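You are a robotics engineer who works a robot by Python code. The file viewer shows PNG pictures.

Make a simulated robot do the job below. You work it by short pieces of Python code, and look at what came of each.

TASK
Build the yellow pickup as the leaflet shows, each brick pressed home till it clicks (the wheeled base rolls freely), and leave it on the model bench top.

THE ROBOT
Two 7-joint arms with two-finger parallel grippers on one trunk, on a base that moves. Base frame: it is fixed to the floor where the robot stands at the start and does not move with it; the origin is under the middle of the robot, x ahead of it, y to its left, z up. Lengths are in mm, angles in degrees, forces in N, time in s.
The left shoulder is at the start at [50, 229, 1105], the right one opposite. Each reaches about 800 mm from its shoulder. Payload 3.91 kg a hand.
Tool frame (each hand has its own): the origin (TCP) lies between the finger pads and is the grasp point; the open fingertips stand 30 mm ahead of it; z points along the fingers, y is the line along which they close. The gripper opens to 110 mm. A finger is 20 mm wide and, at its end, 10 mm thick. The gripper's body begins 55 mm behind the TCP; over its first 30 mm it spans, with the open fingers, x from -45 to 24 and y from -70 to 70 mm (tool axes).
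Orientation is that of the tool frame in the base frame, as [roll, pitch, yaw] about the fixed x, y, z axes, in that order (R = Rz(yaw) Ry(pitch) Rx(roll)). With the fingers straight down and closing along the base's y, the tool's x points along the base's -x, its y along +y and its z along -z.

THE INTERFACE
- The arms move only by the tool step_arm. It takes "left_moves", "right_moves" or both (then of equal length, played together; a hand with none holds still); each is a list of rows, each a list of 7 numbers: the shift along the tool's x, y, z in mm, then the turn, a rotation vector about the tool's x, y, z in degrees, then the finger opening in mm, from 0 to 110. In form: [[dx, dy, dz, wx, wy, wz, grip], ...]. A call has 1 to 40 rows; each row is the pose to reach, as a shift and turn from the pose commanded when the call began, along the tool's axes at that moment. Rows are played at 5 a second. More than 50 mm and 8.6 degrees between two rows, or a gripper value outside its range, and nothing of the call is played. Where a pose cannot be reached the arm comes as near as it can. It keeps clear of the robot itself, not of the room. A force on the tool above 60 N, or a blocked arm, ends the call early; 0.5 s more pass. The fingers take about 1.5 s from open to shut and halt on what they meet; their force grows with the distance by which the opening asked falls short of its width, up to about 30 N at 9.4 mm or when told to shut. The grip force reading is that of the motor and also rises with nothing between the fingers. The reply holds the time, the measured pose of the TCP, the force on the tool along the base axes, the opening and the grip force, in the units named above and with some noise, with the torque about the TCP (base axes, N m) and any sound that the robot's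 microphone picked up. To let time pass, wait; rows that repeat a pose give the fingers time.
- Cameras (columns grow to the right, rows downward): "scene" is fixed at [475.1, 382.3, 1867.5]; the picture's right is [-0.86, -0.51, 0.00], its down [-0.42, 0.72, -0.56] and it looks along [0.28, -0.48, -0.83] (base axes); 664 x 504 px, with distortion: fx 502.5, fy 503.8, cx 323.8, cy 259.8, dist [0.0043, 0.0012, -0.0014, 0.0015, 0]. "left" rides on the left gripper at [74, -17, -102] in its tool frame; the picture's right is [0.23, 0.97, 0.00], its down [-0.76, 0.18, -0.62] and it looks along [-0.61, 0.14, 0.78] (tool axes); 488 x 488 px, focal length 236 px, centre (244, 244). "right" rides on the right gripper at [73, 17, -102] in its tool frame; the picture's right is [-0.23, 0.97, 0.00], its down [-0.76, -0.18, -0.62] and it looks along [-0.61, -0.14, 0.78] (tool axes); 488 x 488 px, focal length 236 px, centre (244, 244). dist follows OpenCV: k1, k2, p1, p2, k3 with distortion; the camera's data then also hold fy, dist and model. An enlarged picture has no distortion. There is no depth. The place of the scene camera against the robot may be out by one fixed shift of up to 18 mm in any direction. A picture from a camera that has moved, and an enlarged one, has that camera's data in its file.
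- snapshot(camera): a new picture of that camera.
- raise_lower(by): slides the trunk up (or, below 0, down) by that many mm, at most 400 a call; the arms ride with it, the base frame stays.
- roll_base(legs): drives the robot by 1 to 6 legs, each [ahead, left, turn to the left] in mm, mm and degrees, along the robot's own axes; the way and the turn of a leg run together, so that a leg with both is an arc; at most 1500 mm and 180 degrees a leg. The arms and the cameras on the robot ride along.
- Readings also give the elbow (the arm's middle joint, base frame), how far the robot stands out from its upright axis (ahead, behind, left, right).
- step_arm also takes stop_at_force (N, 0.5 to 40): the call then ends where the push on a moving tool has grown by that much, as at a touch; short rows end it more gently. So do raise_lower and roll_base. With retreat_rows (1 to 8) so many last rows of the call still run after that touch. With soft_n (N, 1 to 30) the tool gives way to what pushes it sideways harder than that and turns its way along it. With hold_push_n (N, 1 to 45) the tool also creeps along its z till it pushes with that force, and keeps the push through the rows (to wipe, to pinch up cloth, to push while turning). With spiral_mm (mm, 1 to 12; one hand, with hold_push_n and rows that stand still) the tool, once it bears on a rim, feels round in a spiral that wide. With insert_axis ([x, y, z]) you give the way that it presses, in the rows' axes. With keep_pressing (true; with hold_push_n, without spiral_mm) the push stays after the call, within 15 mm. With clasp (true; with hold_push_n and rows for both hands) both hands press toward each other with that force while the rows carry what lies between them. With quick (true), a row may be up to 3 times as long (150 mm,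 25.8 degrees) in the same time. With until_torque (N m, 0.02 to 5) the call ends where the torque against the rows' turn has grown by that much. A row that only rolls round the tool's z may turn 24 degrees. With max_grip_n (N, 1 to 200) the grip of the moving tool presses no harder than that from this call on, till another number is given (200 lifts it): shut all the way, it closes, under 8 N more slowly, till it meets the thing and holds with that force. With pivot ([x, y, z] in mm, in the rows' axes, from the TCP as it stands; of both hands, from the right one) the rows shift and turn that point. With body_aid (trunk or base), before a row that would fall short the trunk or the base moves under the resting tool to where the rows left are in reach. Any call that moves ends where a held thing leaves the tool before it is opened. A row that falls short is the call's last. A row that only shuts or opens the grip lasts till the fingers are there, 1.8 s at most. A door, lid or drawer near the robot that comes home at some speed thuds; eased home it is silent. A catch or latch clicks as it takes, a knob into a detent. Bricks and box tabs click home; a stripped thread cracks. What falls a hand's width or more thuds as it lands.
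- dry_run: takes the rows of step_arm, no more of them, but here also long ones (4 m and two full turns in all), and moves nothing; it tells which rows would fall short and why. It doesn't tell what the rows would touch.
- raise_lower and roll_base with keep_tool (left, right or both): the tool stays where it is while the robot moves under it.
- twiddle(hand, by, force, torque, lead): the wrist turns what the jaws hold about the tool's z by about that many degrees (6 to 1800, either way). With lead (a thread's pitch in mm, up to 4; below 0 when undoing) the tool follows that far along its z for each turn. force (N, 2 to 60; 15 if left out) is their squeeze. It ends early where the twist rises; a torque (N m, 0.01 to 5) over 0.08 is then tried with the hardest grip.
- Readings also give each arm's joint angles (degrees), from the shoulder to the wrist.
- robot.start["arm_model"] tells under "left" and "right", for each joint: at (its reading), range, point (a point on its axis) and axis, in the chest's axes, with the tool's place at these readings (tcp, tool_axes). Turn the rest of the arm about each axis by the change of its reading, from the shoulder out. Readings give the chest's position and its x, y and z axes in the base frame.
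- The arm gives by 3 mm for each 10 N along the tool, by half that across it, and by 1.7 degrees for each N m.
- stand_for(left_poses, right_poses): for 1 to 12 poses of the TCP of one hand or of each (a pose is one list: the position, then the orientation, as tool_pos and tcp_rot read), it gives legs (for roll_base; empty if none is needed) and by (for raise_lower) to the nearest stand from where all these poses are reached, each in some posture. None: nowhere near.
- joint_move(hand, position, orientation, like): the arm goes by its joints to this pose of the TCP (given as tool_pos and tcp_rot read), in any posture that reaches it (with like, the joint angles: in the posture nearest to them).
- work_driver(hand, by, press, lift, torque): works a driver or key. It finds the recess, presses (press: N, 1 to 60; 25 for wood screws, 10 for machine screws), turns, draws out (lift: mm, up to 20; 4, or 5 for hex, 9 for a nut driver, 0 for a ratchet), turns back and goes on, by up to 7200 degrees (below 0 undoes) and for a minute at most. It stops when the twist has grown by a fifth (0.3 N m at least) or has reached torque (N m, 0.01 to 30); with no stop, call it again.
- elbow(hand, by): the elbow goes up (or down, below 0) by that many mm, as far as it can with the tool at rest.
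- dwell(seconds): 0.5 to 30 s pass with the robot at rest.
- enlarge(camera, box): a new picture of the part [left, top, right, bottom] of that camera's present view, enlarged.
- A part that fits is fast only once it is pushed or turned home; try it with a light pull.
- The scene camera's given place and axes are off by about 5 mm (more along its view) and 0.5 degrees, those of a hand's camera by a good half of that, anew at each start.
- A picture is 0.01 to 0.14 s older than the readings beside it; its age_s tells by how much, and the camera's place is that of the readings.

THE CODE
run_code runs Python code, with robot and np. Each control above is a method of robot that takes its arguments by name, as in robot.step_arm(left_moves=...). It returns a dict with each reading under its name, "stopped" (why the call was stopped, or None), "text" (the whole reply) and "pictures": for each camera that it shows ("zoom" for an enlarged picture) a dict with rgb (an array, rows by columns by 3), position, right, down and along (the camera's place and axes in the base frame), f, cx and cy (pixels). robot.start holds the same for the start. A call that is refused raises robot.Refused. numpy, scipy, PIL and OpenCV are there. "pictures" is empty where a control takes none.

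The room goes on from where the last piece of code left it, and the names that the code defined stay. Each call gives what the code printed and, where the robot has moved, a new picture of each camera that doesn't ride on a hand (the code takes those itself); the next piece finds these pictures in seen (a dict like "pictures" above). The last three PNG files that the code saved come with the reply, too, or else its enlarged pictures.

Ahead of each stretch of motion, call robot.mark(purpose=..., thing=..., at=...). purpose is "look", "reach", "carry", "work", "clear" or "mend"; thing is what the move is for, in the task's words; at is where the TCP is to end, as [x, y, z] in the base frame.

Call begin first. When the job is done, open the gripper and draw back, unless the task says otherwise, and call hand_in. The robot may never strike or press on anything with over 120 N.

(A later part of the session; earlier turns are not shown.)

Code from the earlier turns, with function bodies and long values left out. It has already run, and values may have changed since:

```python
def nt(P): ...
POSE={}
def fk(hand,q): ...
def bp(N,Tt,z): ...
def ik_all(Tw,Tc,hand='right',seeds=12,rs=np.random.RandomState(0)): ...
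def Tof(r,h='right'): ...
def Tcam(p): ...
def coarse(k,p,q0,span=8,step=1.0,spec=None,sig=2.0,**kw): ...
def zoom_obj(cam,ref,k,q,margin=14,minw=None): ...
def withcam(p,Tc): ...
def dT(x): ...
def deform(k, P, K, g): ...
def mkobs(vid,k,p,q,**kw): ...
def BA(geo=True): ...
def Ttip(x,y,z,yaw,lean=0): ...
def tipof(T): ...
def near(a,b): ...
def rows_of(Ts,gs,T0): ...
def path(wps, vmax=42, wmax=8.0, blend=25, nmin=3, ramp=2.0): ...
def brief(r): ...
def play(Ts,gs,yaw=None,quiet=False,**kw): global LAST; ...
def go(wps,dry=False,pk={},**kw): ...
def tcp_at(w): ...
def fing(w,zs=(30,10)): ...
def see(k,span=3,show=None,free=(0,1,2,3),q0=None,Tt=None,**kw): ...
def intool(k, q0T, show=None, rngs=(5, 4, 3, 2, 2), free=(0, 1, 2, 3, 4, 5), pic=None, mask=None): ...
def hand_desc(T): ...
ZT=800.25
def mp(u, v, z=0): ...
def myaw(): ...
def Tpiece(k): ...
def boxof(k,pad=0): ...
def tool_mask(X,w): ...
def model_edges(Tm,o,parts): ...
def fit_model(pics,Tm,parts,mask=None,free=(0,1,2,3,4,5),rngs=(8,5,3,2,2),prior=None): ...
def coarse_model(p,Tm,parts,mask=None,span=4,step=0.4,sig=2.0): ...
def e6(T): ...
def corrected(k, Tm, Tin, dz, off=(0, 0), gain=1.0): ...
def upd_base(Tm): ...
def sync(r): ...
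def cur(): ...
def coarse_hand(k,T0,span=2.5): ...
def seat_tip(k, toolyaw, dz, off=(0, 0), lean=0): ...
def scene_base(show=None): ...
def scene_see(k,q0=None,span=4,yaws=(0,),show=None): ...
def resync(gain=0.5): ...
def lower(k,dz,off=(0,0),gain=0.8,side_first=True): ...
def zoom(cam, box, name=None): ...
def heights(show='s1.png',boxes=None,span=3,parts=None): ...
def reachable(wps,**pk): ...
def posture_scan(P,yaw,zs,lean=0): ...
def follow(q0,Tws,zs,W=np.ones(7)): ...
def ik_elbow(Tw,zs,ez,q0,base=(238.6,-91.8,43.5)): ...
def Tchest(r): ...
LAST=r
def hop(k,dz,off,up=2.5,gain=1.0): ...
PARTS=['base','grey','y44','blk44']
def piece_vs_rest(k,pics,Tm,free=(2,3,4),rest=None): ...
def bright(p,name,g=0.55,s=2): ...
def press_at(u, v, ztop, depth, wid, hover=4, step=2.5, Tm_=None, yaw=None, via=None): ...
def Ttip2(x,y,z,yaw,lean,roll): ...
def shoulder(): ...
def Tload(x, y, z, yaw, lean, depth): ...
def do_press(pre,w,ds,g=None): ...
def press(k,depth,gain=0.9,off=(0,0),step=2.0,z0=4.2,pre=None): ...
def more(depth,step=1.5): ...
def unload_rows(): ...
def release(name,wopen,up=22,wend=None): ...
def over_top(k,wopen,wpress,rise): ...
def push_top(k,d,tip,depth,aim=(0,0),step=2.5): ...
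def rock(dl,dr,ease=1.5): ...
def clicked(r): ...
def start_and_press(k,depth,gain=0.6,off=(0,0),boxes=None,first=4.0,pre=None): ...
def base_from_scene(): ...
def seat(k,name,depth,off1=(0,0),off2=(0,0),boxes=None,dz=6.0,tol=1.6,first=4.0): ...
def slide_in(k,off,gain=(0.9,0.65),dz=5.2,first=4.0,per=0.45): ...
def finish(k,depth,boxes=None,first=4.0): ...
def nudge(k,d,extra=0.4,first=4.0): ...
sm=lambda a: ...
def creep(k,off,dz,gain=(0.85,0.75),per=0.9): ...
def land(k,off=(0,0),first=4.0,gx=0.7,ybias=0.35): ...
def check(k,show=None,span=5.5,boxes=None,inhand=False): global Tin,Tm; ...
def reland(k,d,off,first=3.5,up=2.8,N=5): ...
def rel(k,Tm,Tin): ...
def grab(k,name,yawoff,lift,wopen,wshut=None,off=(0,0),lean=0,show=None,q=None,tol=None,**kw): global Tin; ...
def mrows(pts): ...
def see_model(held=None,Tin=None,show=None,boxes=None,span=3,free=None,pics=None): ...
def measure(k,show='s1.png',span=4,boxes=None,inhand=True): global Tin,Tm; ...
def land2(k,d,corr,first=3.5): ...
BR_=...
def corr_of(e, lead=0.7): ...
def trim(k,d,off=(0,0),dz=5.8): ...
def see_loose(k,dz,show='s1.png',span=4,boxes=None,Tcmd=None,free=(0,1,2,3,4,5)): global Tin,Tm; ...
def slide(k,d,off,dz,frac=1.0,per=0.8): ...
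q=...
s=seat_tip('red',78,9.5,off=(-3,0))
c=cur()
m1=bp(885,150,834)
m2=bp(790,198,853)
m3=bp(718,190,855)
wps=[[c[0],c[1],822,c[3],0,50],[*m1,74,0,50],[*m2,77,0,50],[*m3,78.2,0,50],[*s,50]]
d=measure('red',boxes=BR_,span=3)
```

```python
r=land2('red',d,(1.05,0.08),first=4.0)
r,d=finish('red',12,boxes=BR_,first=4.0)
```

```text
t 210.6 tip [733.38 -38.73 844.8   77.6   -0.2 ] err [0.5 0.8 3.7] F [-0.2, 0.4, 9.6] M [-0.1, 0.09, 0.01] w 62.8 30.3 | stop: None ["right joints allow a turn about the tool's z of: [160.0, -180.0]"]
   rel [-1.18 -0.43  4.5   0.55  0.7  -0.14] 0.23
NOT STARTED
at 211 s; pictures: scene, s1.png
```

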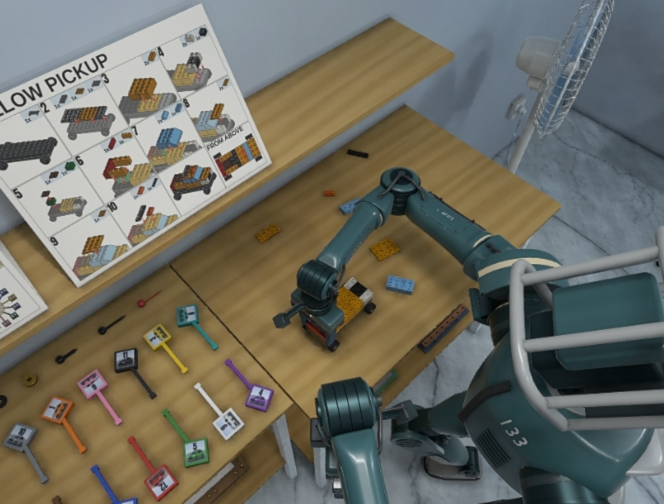

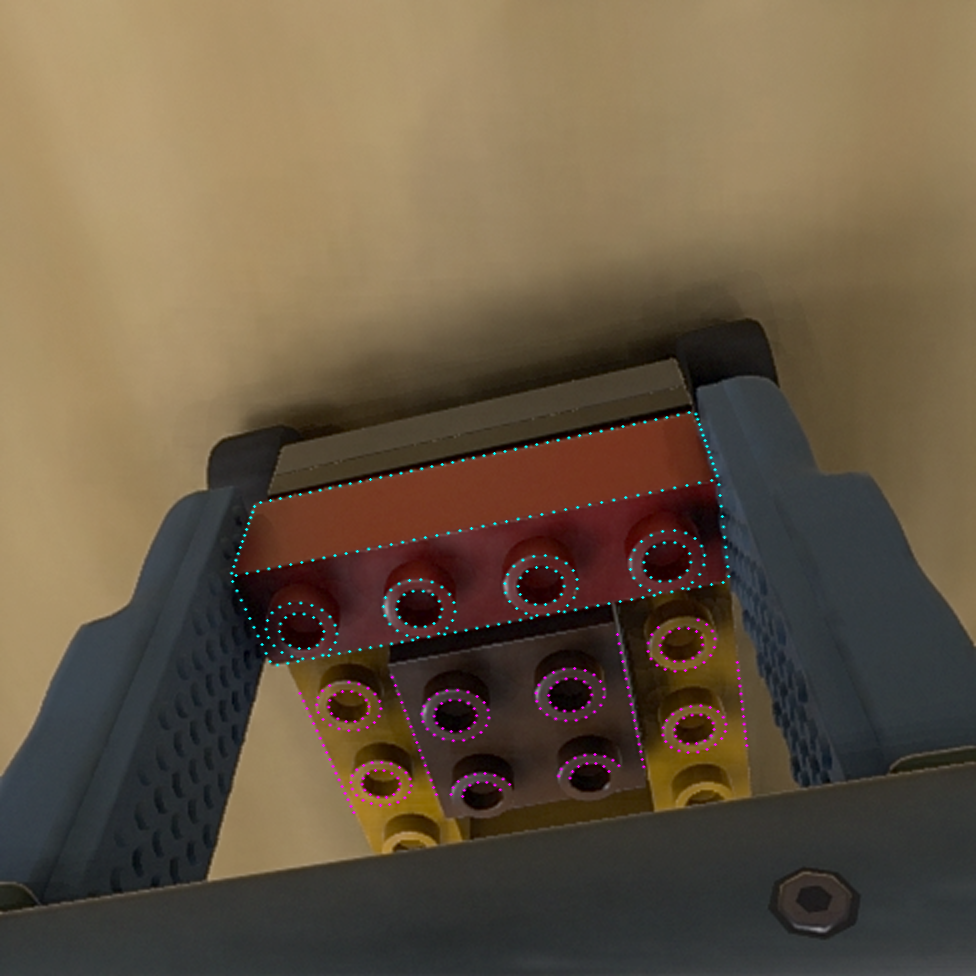

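```python
r=reland('red',d,(0.35,-0.25),first=4.0)
r,d=finish('red',12,boxes=BR_,first=4.0)
```

```text
t 213.0 tip [733.91 -39.27 844.3   77.8   -0.1 ] err [1.2 2.  3.5] F [-0.6, 1.0, 6.8] M [-0.03, -0.03, 0.05] w 62.8 29.7 | stop: None ["right joints allow a turn about the tool's z of: [160.0, -180.0]"]
   rel [-0.29  0.17  3.59  0.45  0.6   0.09] 0.23
t 214.4 tip [732.4  -40.52 840.7   77.8   -0.  ] err [-0.5  0.6  7.9] F [0.0, 0.5, 16.3] M [-0.13, -0.05, 0.02] w 62.8 30.3 | stop: None ["right joints allow a turn about the tool's z of: [160.0, -180.0]", 'heard: click']
   rel [-0.12  0.14  0.26  0.45  0.5   0.23] 0.23
at 214 s; pictures: scene, s1.png
```

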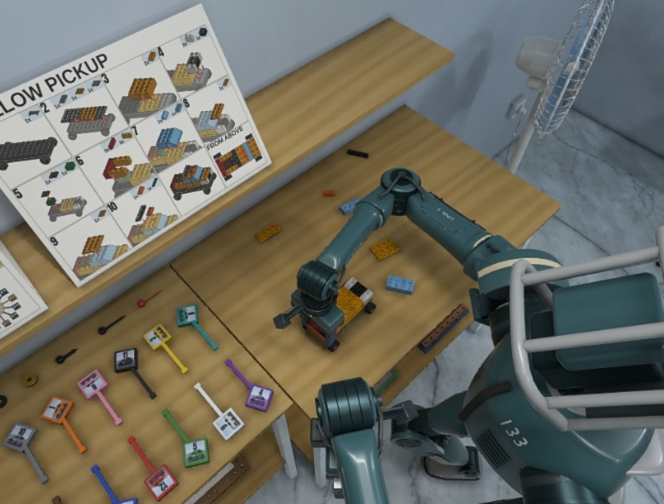

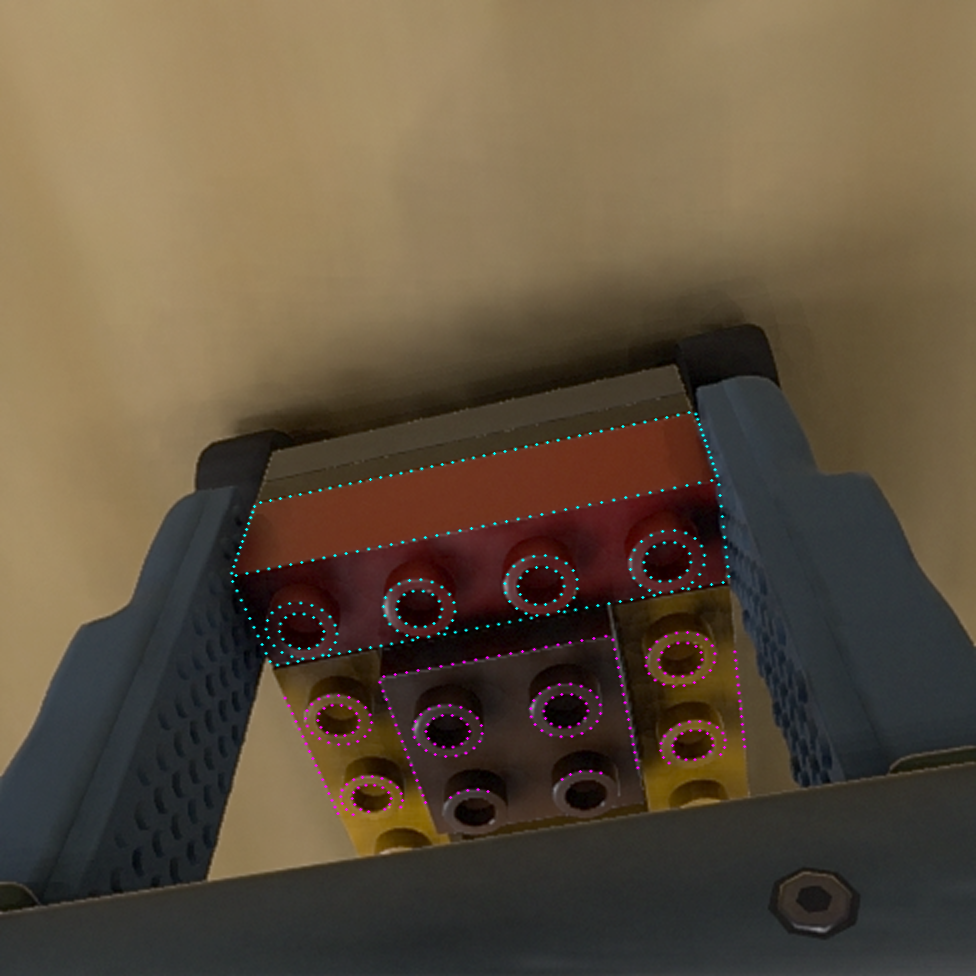

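```python
PARTS.append('red')
c=cur();q=POSE['blue'];yw=near(q[3]+180,90);print(yw)
for ln in (0,-6,-10,-14,-18):
    m=mp(7,-1.5,45)
    wps=[[c[0],c[1],872,c[3],0,76],[*m,95,ln*0.8,76],[q[0],q[1],ZT+36,yw,ln,76],[q[0],q[1],ZT+5,yw,ln,76]]
    print(ln,reachable(wps,blend=22))
```

```text
106.14267253702371
DRY right hand would fall short: row 9, 10 (row 9: joint 4 at its end (1 is at the shoulder); short by 28.0 mm and 1.0 degrees; the last pose is in reach with the trunk moved by 50.0 mm; with body_aid the robot looks for a place from which the rows are in reach)
0 False
-6 True
-10 True
-14 True
-18 True
at 214 s; pictures: scene
```

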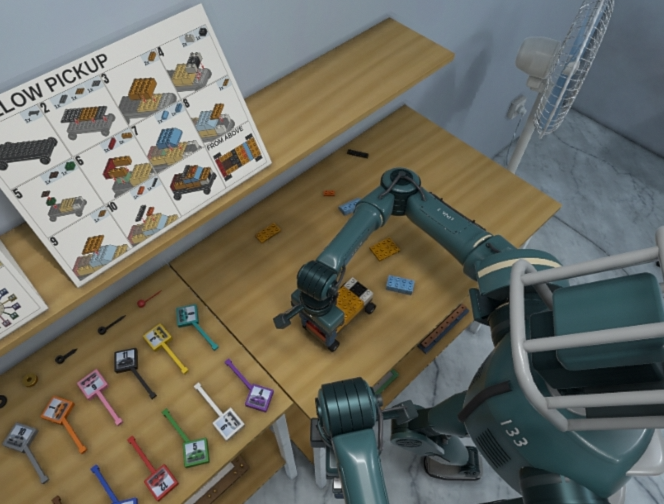

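```python
release('red 1x4 brick',72,up=24,wend=76)
c=cur();q=POSE['blue'];yw=near(q[3]+180,90);m=bp(700,5,873)
wps=[[c[0],c[1],875,c[3],0,76],[*m,97,-9,76],[q[0],q[1],ZT+34,yw,-12,76]]
if reachable(wps,blend=18):
    robot.mark(purpose='reach',thing='blue 2x4 brick',at=tcp_at([q[0],q[1],ZT+5,yw,-12]))
    r=go(wps,pk=dict(blend=18));resync()
    q,p=see('blue',show='s1.png',span=5)
```

```text
t 216.0 tip [734.31 -39.77 864.3   77.9   -0.1 ] err [1.7 1.5 1.4] F [-1.0, -0.3, 1.0] M [0.02, 0.0, -0.01] w 75.8 0.0 | stop: None ["right joints allow a turn about the tool's z of: [160.0, -180.0]"]
t 218.2 tip [ 632.58 -264.4   834.38  105.7   -12.2 ] err [-0.6  0.7  0.1] F [0.0, 0.6, 0.5] M [0.02, -0.01, 0.01] w 75.8 0.0 | stop: None ["right joints allow a turn about the tool's z of: [230.0, -110.0]"]
   rows 9 q [81.2, 118.1, -84.2, 140.6, -79.1, 78.3, -54.7] elbow (573.3, -389.9, 1073.2)
  see blue [ 634.06 -263.23  799.61  -73.5 ] moved [ 0.93  2.02 -0.63  0.36] e 0.27
at 218 s; pictures: scene, s1.png
```

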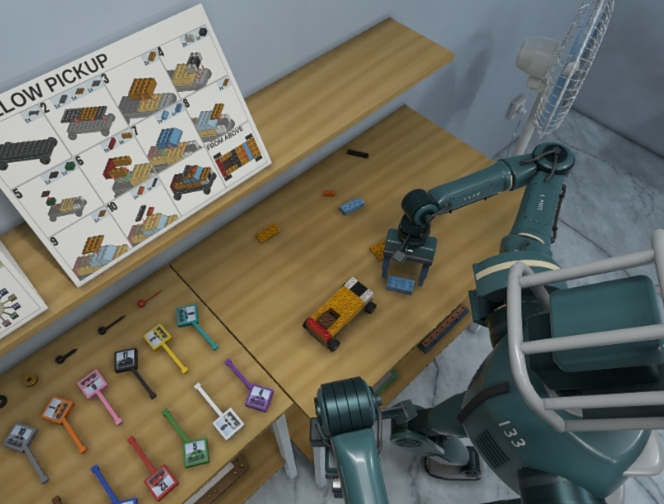

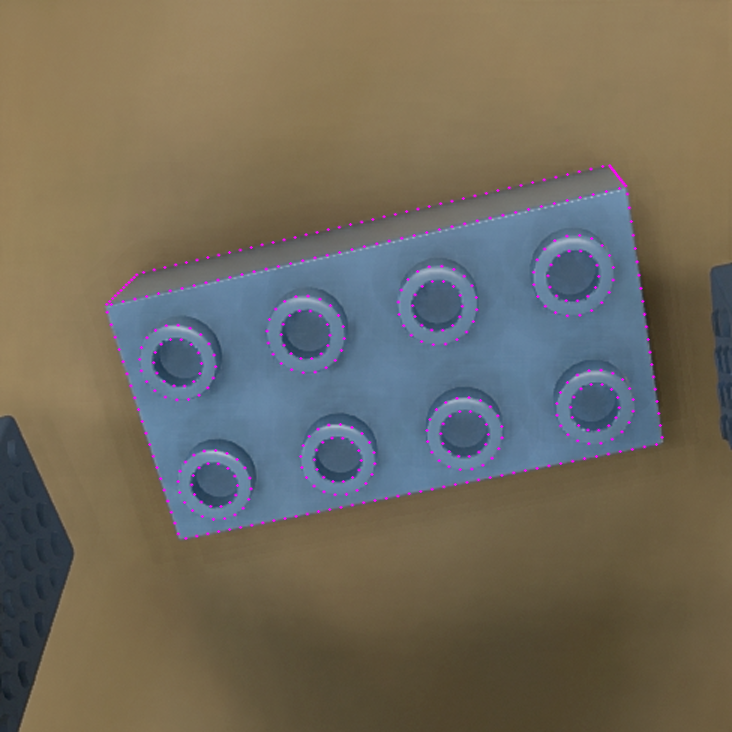

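```python
r=grab('blue','blue 2x4 brick',180,5.5,76,wshut=50,q=q,off=(1.5,0),lean=-12)
base_from_scene()
s=seat_tip('blue',78,9.5,off=(1.5,0),lean=-12);print(s,nt(s[:3]))
c=cur();m1=bp(700,-25,872);m2=bp(716,30,876)
wps=[[c[0],c[1],835,c[3],-12,50],[*m1,92,-12,50],[*m2,81,-12,50],[*s,50]]
if abs(r['right_grip_width']-62.8)<1.5 and reachable(wps,blend=18):
    robot.mark(purpose='carry',thing='blue 2x4 brick',at=tcp_at(s))
    r=go(wps,pk=dict(blend=18,ramp=3.5));resync()
    d=measure('blue',span=5)
```

```text
t 220.1 tip [ 634.79 -261.25  804.07  106.28  -12.1 ] err [ 1.1  0.5 -1.1] F [-0.4, 0.3, -0.3] M [0.0, 0.01, -0.02] w 62.9 29.5 | stop: None ["right joints allow a turn about the tool's z of: [220.0, -110.0]"]
   gripped [ -2.    -0.01  -4.38  -0.14 -12.01 179.86] 0.28
   scene base [ 717.24 -115.15 -102.09] was [ 716.83 -112.52 -102.18] 0.18
[ 718.13031676 -112.98704105  872.06810538   78.03881425  -12.        ] (721.3, 90.6, 872.1)
t 222.2 tip [ 718.77 -111.91  870.96   77.78  -12.  ] err [ 0.6  1.1 -1.1] F [0.5, -0.3, -0.3] M [-0.01, 0.03, -0.03] w 62.8 29.7 | stop: None ["right joints allow a turn about the tool's z of: [170.0, -170.0]"]
   rows 9 q [78.5, 78.2, -71.2, 128.3, -87.7, 85.3, 2.0] elbow (733.1, -250.1, 1045.0)
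   in hand [ -2.04  -0.08  -4.33   0.05 -12.   179.93] 0.31 | rel [-0.28  0.19  8.53  0.13 -0.   -0.24] 0.32 | model [ 717.9 -113.7  825.7   -0.1    0.  -101.8]
at 222 s; pictures: scene, hand.png, s1.png
```

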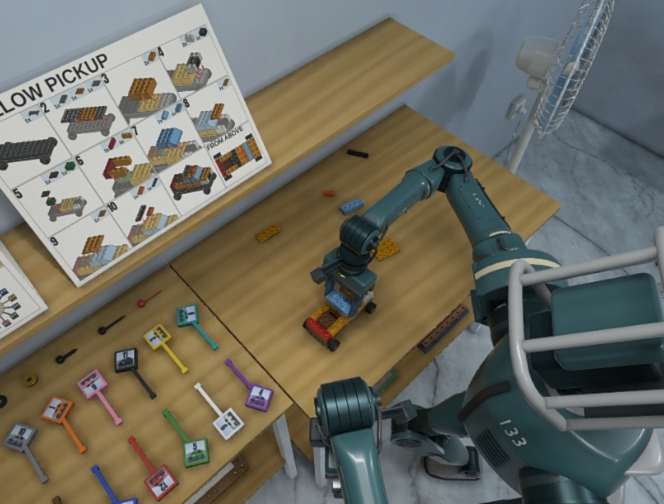

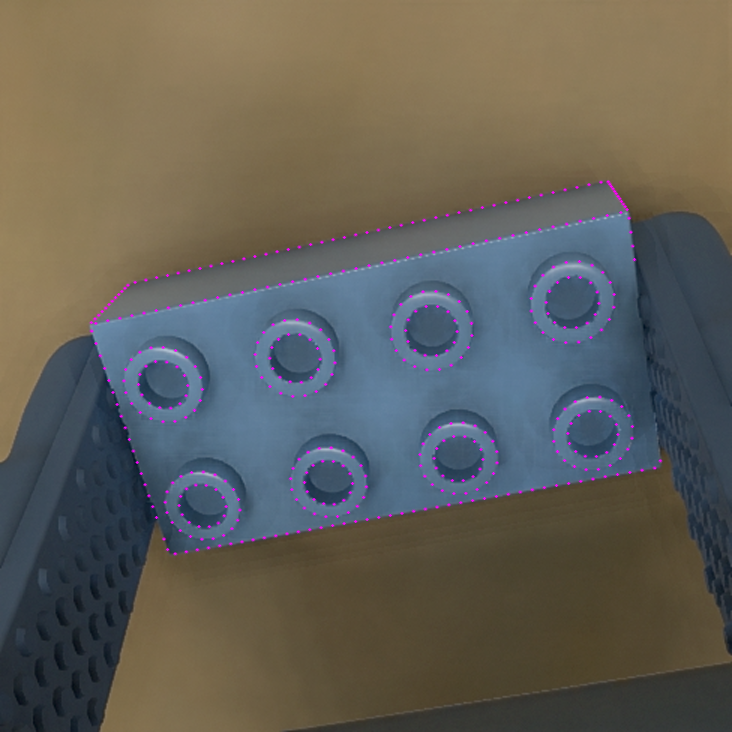

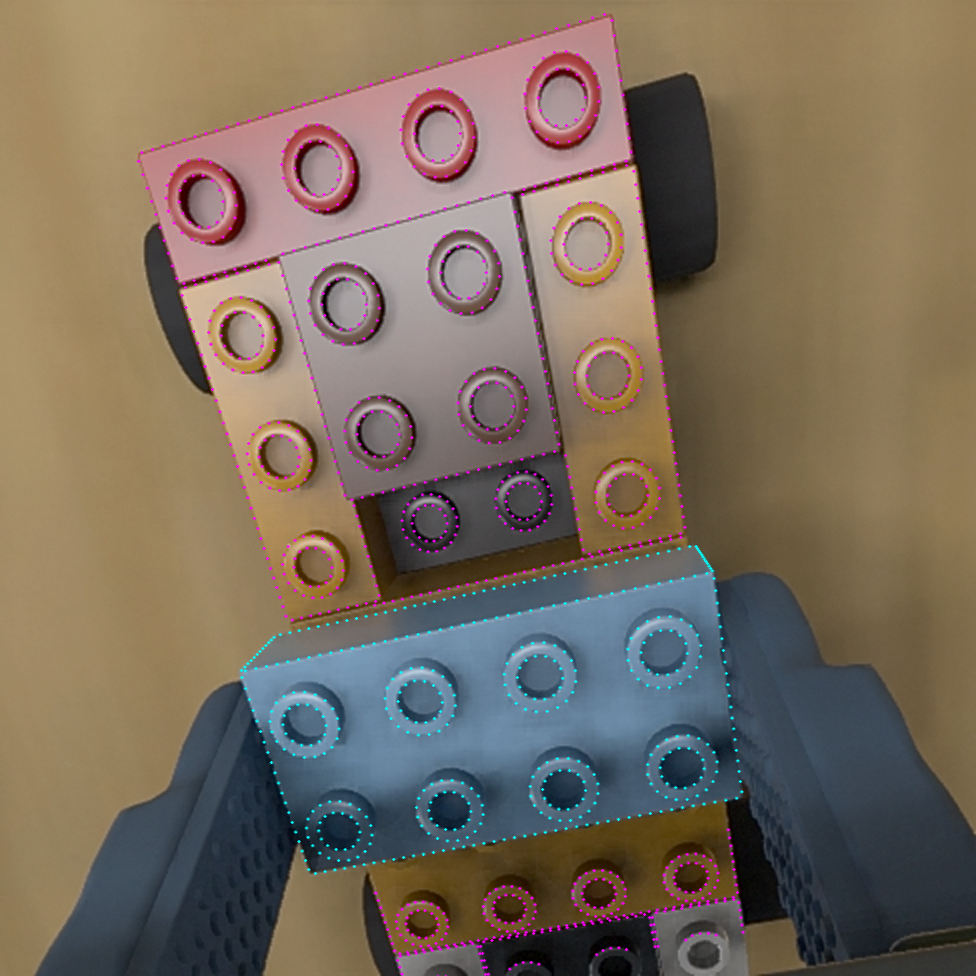

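```python
robot.mark(purpose='work',thing='blue 2x4 brick',at=tcp_at(seat_tip('blue',78,0,lean=-12)))
r=slide('blue',d,(d[0],d[1]),5.6)
d=measure('blue',span=2.5)
if max(abs(d[0]),abs(d[1]))<0.5:
    r=land2('blue',d,(0,0),first=4.0);r,d=finish('blue',15.5,first=4.0)
```

```text
t 222.9 tip [ 718.12 -112.77  869.27   77.86  -12.1 ] err [-0.4 -0.4  0.7] F [-0.4, -0.2, -0.2] M [0.02, 0.04, 0.0] w 62.8 30.4 | stop: None ["right joints allow a turn about the tool's z of: [170.0, -170.0]"]
   in hand [ -2.05  -0.05  -4.38  -0.06 -11.97 179.91] 0.26 | rel [ 1.29  0.32  5.77  0.12  0.13 -0.21] 0.32 | model [ 718.  -112.3  825.5   -0.2   -0.1 -101.7]
at 223 s; pictures: scene, s1.png
```

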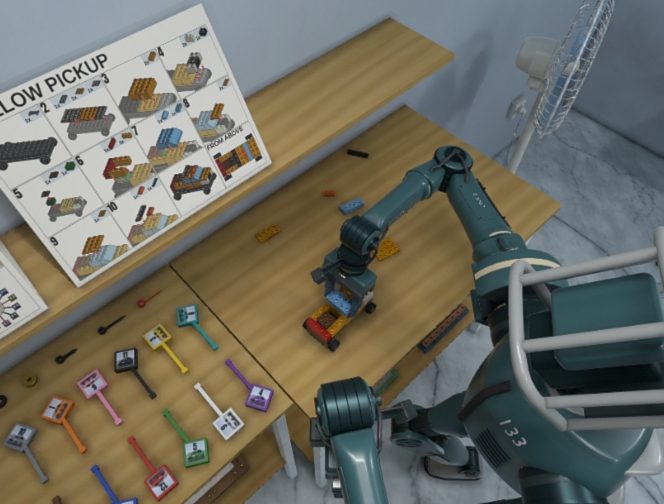

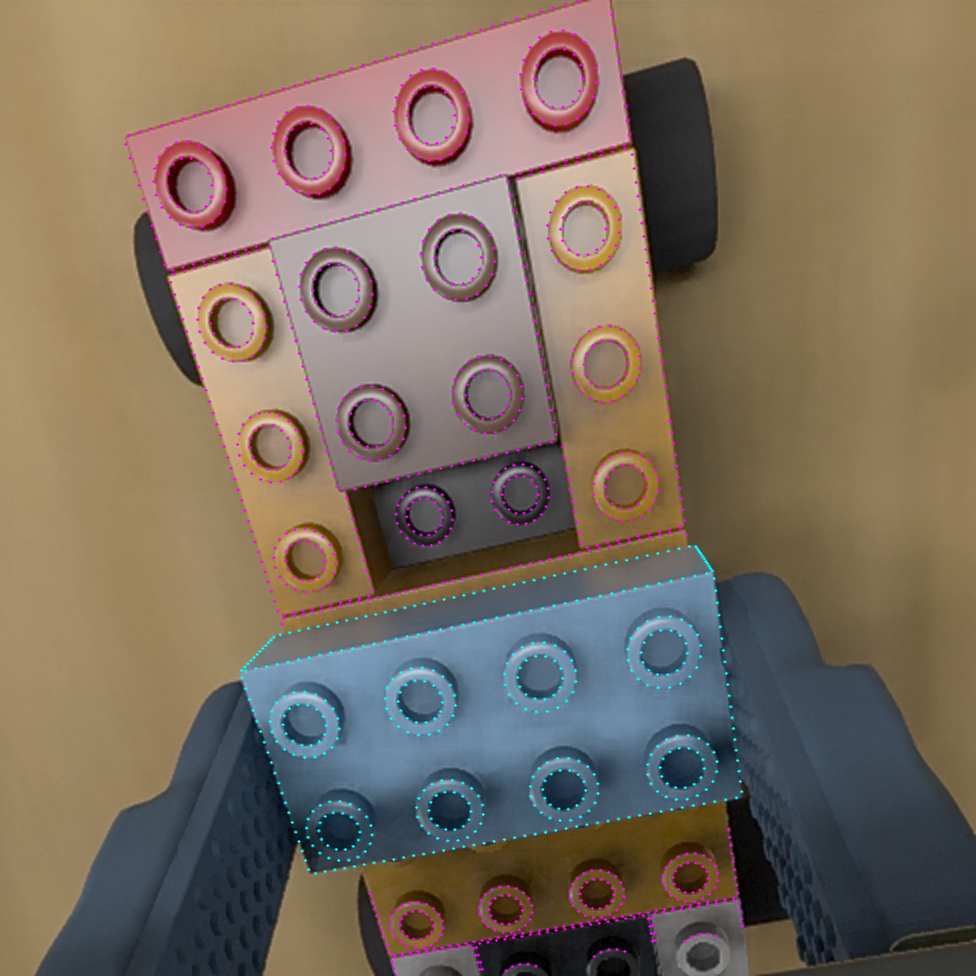

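```python
print([(x,round(corr_of(x),2)) for x in (-3,-2,-1.3,-0.8,-0.3,0.3,0.8,1.3,2,3)])
print(LAST['right_joint angles'])
```

```text
[(-3, np.float64(2.3)), (-2, np.float64(1.3)), (-1.3, np.float64(0.6)), (-0.8, np.float64(0.2)), (-0.3, np.float64(0.08)), (0.3, np.float64(-0.08)), (0.8, np.float64(-0.2)), (1.3, np.float64(-0.6)), (2, np.float64(-1.3)), (3, np.float64(-2.3))]
[78.1, 78.6, -71.4, 128.5, -88.0, 84.8, 1.6]
at 223 s; pictures: none, as the robot has not moved
```

```python
r=play(mrows([(-0.35,-0.04,-0.2),(-0.6,-0.08,-0.5)]),[50,50])
d=measure('blue',span=2.5)
if max(abs(d[0]),abs(d[1]))<0.5:
    r=land2('blue',d,(0,0),first=4.0);r,d=finish('blue',15.5,first=4.0)
```

```text
t 223.7 tip [ 719.32 -112.37  866.57   77.86  -12.1 ] err [ 0.7 -0.6 -1.5] F [0.1, -0.1, -0.6] M [-0.01, 0.03, 0.01] w 62.8 30.4 | stop: None ["right joints allow a turn about the tool's z of: [170.0, -170.0]"]
   in hand [ -2.04  -0.05  -4.35  -0.04 -11.98 179.91] 0.29 | rel [ 1.05  0.31  4.65  0.14  0.12 -0.17] 0.32 | model [ 718.  -111.9  826.2   -0.2   -0.1 -101.7]
at 224 s; pictures: scene, s1.png
```

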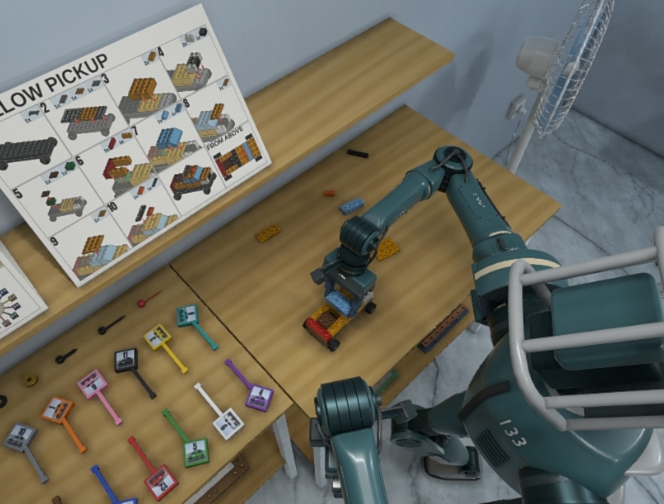

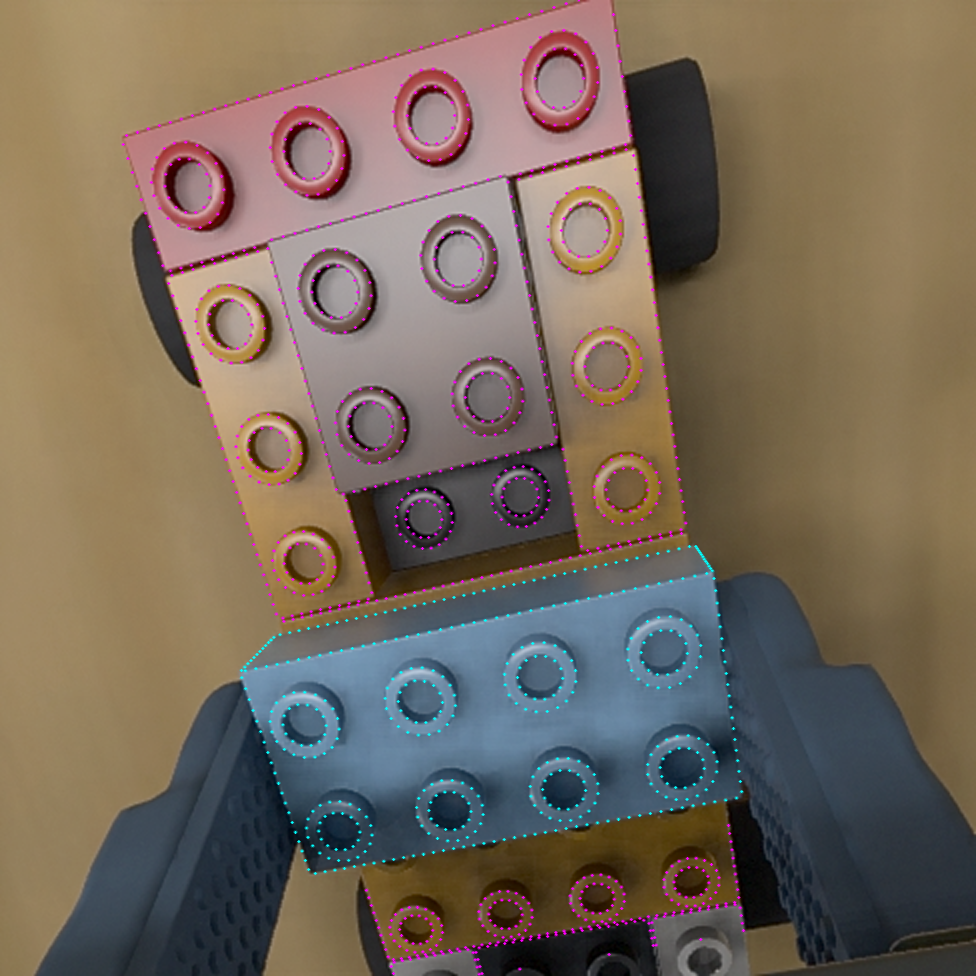

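```python
r=play(mrows([(-0.45,-0.06,0.15),(-0.75,-0.1,0.2)]),[50,50])
d=measure('blue',span=2.5,inhand=False)
if max(abs(d[0]),abs(d[1]))<0.55:
    r=land2('blue',d,(0,0),first=4.0);r,d=finish('blue',15.5,first=4.0)
```

```text
t 224.4 tip [ 718.92 -112.57  867.87   77.86  -12.1 ] err [ 0.3 -1.5 -0.4] F [0.0, 0.0, -0.3] M [0.0, -0.02, 0.0] w 62.8 30.1 | stop: None ["right joints allow a turn about the tool's z of: [170.0, -170.0]"]
   in hand [ -2.04  -0.05  -4.35  -0.04 -11.98 179.91] 0 | rel [ 0.58 -0.26  5.97  0.14  0.12 -0.16] 0.31 | model [ 718.5 -111.7  825.    -0.2   -0.1 -101.7]
at 224 s; pictures: scene, s1.png
```

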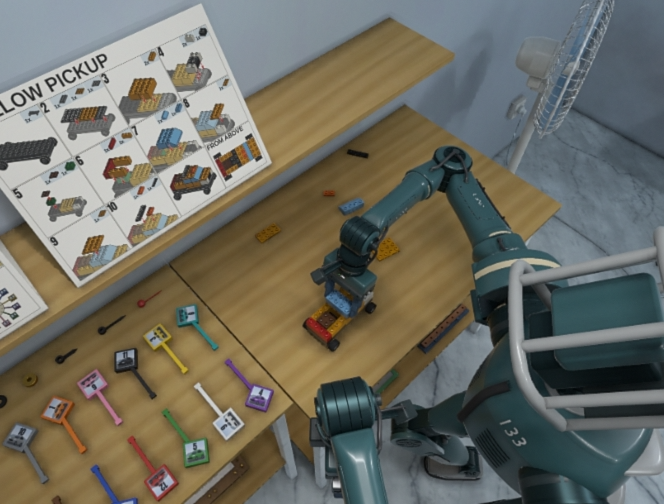

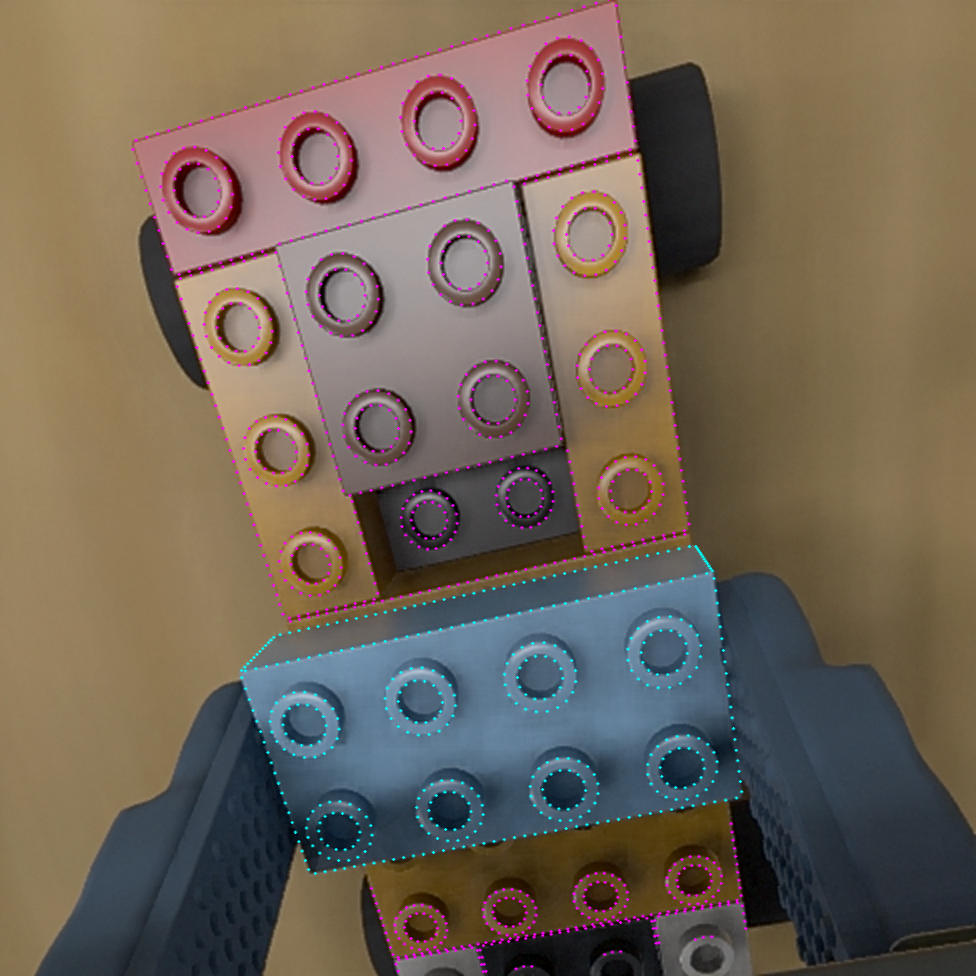

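```python
r=land2('blue',d,(-0.7,-0.05),first=4.0);r,d=finish('blue',15.5,first=4.0)
```

```text
t 225.7 tip [ 718.99 -111.56  866.19   78.36  -12.3 ] err [ 0.2 -1.3  3.6] F [1.3, 0.0, 4.1] M [-0.03, 0.0, -0.01] w 62.8 30.4 | stop: None ["right joints allow a turn about the tool's z of: [170.0, -170.0]"]
   rel [ 0.15  0.04  3.33  0.14  0.32 -0.06] 0.33
t 227.4 tip [ 719.26 -109.38  862.69   78.14  -12.3 ] err [ 0.1  0.7 11.6] F [3.2, -0.2, 23.3] M [0.02, -0.06, 0.04] w 62.8 30.3 | stop: None ["right joints allow a turn about the tool's z of: [170.0, -170.0]", 'heard: click']
   rel [ 0.14 -0.03 -0.09  0.23  0.32 -0.11] 0.35
at 227 s; pictures: scene, s1.png
```

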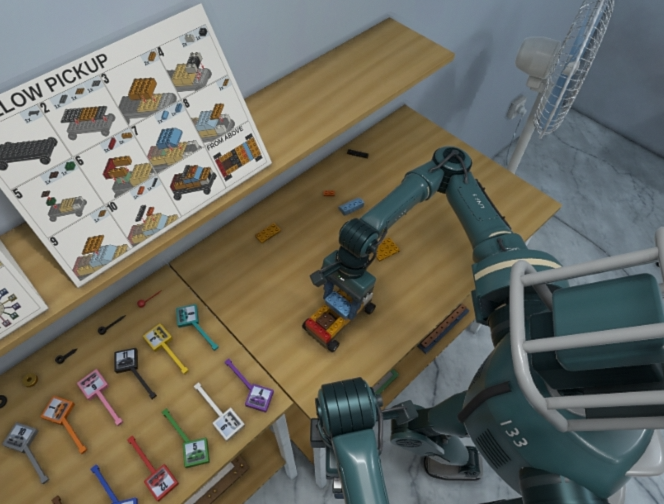

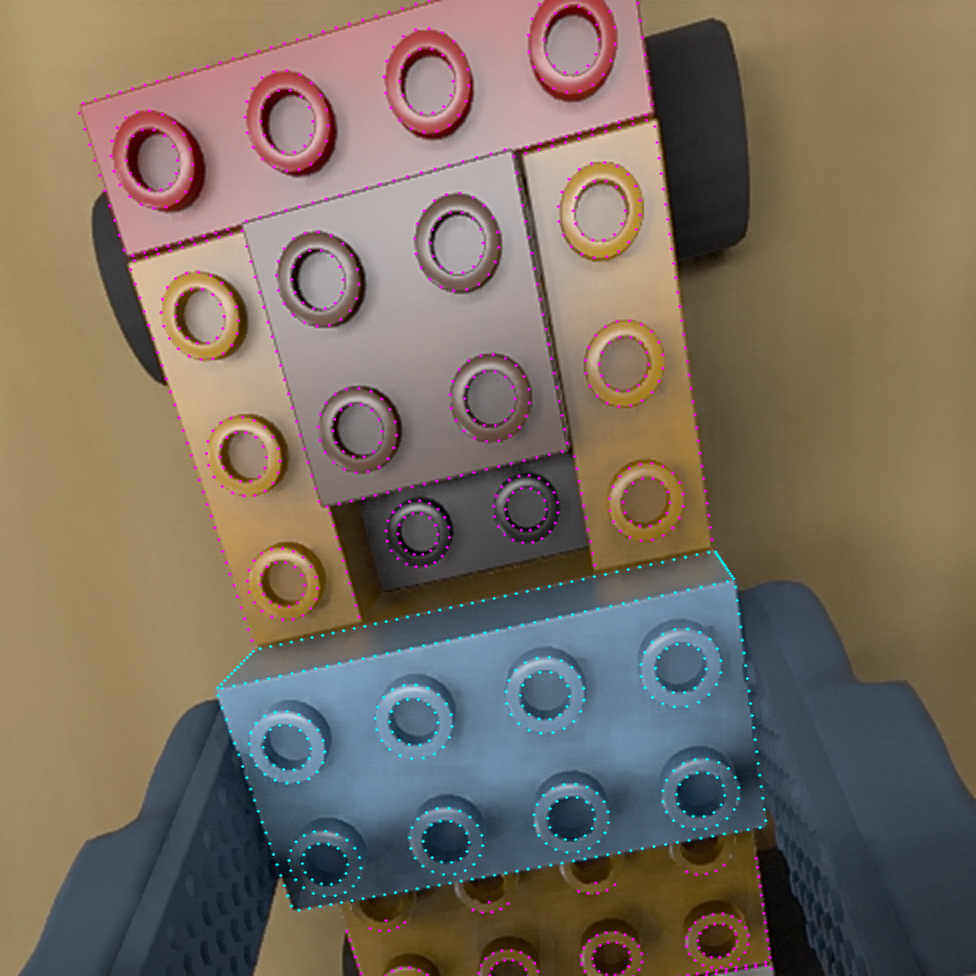

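```python
PARTS.append('blue')
q,e,s=scene_see('slope',show='s1.png');print(q,e,s)
c=cur();yw=near(q[3]+180,120)
m=bp(800,10,880);m2=bp(880,-90,836)
wps=[[c[0],c[1],888,c[3],-10,76],[*m,100,-4,76],[*m2,130,0,76],[q[0],q[1],ZT+33,yw,0,76],[q[0],q[1],ZT+3,yw,0,76]]
print(yw,reachable(wps,blend=22))
z=robot.enlarge(camera='scene',box=[130,110,200,180])['pictures']['zoom']
from PIL import Image
Image.fromarray(z['rgb']).save('l7.png')
z=robot.enlarge(camera='scene',box=[160,145,270,205])['pictures']['zoom']
Image.fromarray(z['rgb']).save('l8.png')
```

```text
[ 858.67952158 -426.89609561  800.25        -28.5097278 ] 0.20210809082261294 6.096853803236363
151.49027219896567 True
at 227 s; pictures: scene, s1.png, l7.png, l8.png
```

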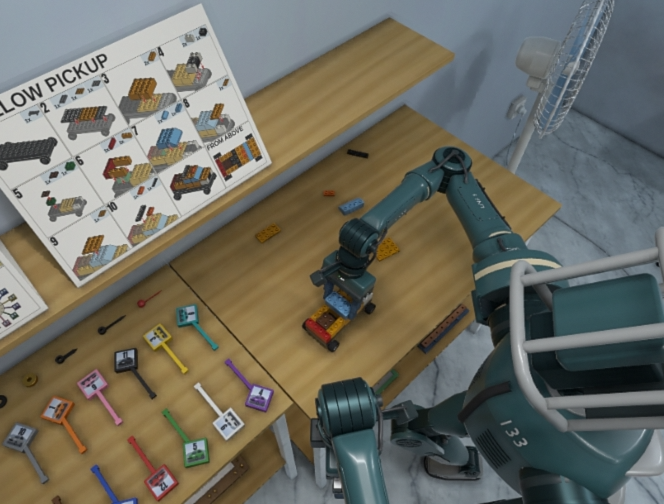

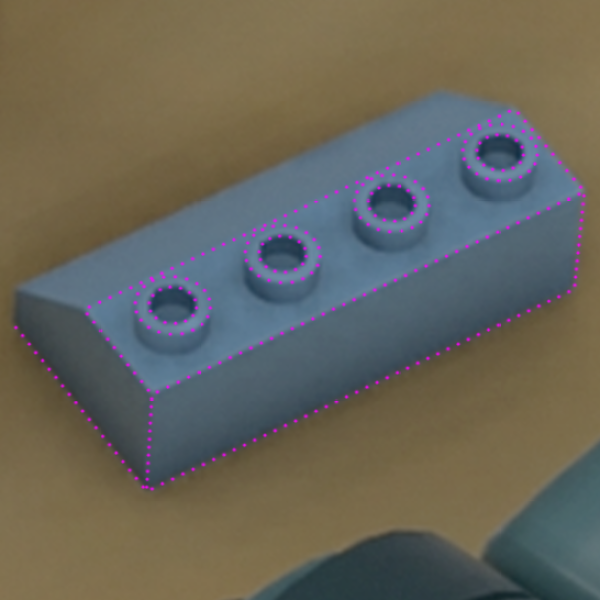

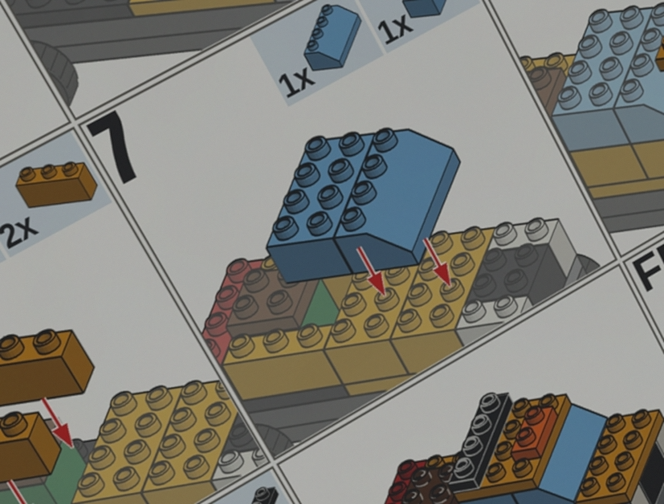

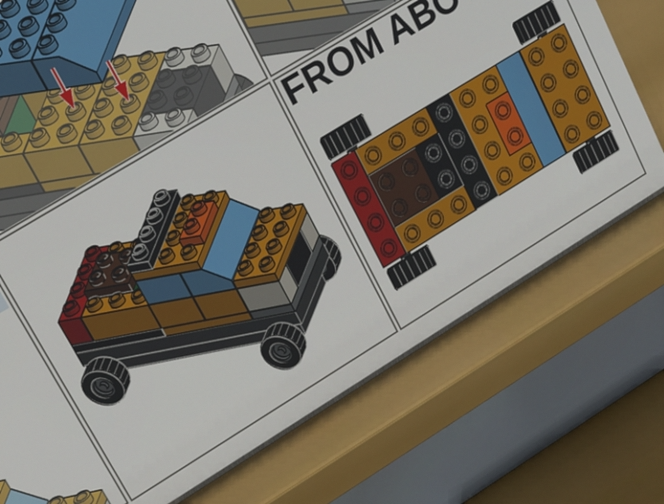

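```python
release('blue 2x4 brick',72,up=22,wend=76)
c=cur();q=POSE['slope'];yw=near(q[3]+180,120)
m=bp(790,30,888);m2=bp(875,-80,838)
wps=[[c[0],c[1],892,c[3],-11,76],[*m,96,-5,76],[*m2,130,0,76],[q[0],q[1],ZT+33,yw,0,76]]
if reachable(wps,blend=18):
    robot.mark(purpose='reach',thing='blue slope brick',at=tcp_at([q[0],q[1],ZT+4,yw,0]))
    r=go(wps,pk=dict(blend=18));resync()
    q,p=see('slope',show='s1.png',span=5)
```

```text
t 229.2 tip [ 717.46 -111.98  881.49   78.14  -12.3 ] err [-1.3 -1.7 -0.5] F [-0.4, 0.2, 0.0] M [0.0, 0.02, 0.0] w 75.5 0.1 | stop: None ["right joints allow a turn about the tool's z of: [170.0, -170.0]"]
t 232.1 tip [ 857.46 -425.76  832.    151.4    -0.2 ] err [-1.1  1.  -1.2] F [-0.3, 0.0, -0.2] M [0.0, -0.05, 0.0] w 75.5 0.0 | stop: None ["right joints allow a turn about the tool's z of: [300.0, -30.0]"]
   rows 12 q [72.6, 95.0, -74.8, 82.3, -87.9, 88.0, -134.1] elbow (679.1, -323.8, 1060.4)
  see slope [ 859.26 -425.08  799.95  -28.27] moved [ 0.62  1.87 -0.28  0.2 ] e 0.3
at 232 s; pictures: scene, s1.png
```

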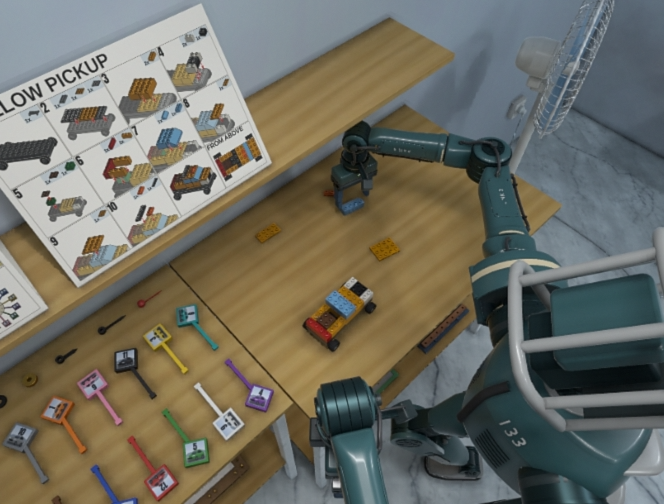

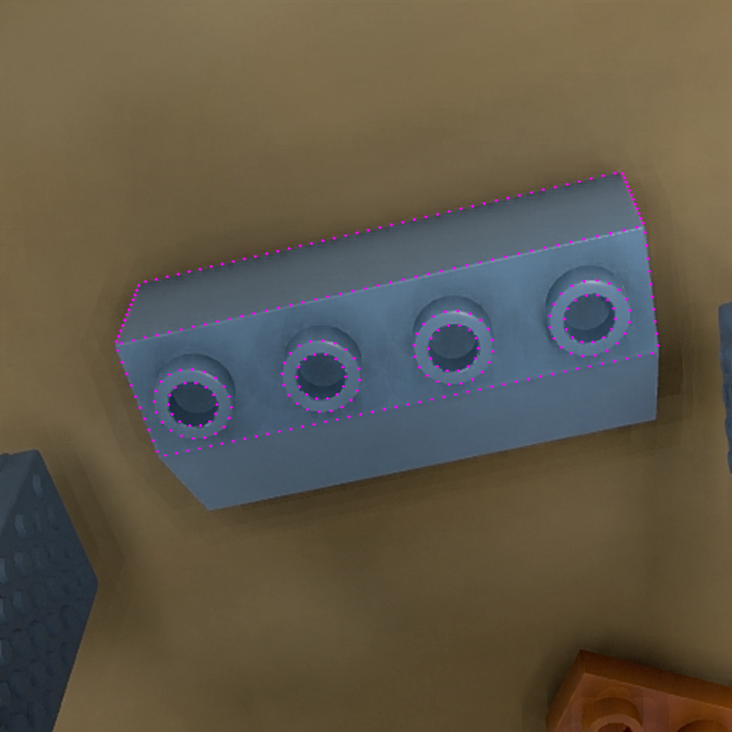

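```python
r=grab('slope','blue slope brick',180,3.6,76,wshut=50,q=q,off=(0.5,0))
base_from_scene()
s=seat_tip('slope',78,9.0,off=(3.8,0));print(s,nt(s[:3]))
c=cur();m0=bp(880,-140,834);m1=bp(745,-35,872);m2=bp(718,22,873)
wps=[[c[0],c[1],818,c[3],0,50],[*m0,135,0,50],[*m1,90,0,50],[*m2,79,0,50],[*s,50]]
if abs(r['right_grip_width']-62.8)<1.5 and reachable(wps,blend=18):
    robot.mark(purpose='carry',thing='blue slope brick',at=tcp_at(s))
    r=go(wps,pk=dict(blend=18,ramp=3.5));resync()
    d=measure('slope',span=5)
```

```text
t 233.6 tip [ 859.56 -422.96  803.2   151.8    -0.2 ] err [ 0.8  1.7 -0.4] F [-0.5, 0.1, 0.5] M [0.01, -0.04, -0.01] w 63.2 30.3 | stop: None ["right joints allow a turn about the tool's z of: [300.0, -30.0]"]
   gripped [ -0.    -0.03  -3.42  -0.31  -0.25 179.91] 0.22
   scene base [ 717.55 -114.98 -101.8 ] was [ 719.06 -110.41 -101.84] 0.17
[ 711.19809852 -147.41369065  870.28750808   78.29144244    0.        ] (724.2, 55.6, 870.3)
t 236.8 tip [ 712.39 -147.58  870.8    78.1    -0.3 ] err [ 1.  -0.3  0.5] F [0.6, -0.3, -0.2] M [-0.01, 0.03, 0.01] w 62.8 30.4 | stop: None ["right joints allow a turn about the tool's z of: [170.0, -170.0]"]
   rows 14 q [74.9, 75.6, -66.2, 127.1, -87.7, 99.4, 2.7] elbow (739.4, -239.9, 1042.3)
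   in hand [  -0.84   -0.26   -3.13    0.28   -2.35 -179.79] 0.31 | rel [ 2.85  1.35  9.52  0.59 -2.05  0.12] 0.26 | model [ 717.2 -113.4  825.1   -0.3   -0.3 -101.6]
at 237 s; pictures: scene, hand.png, s1.png
```

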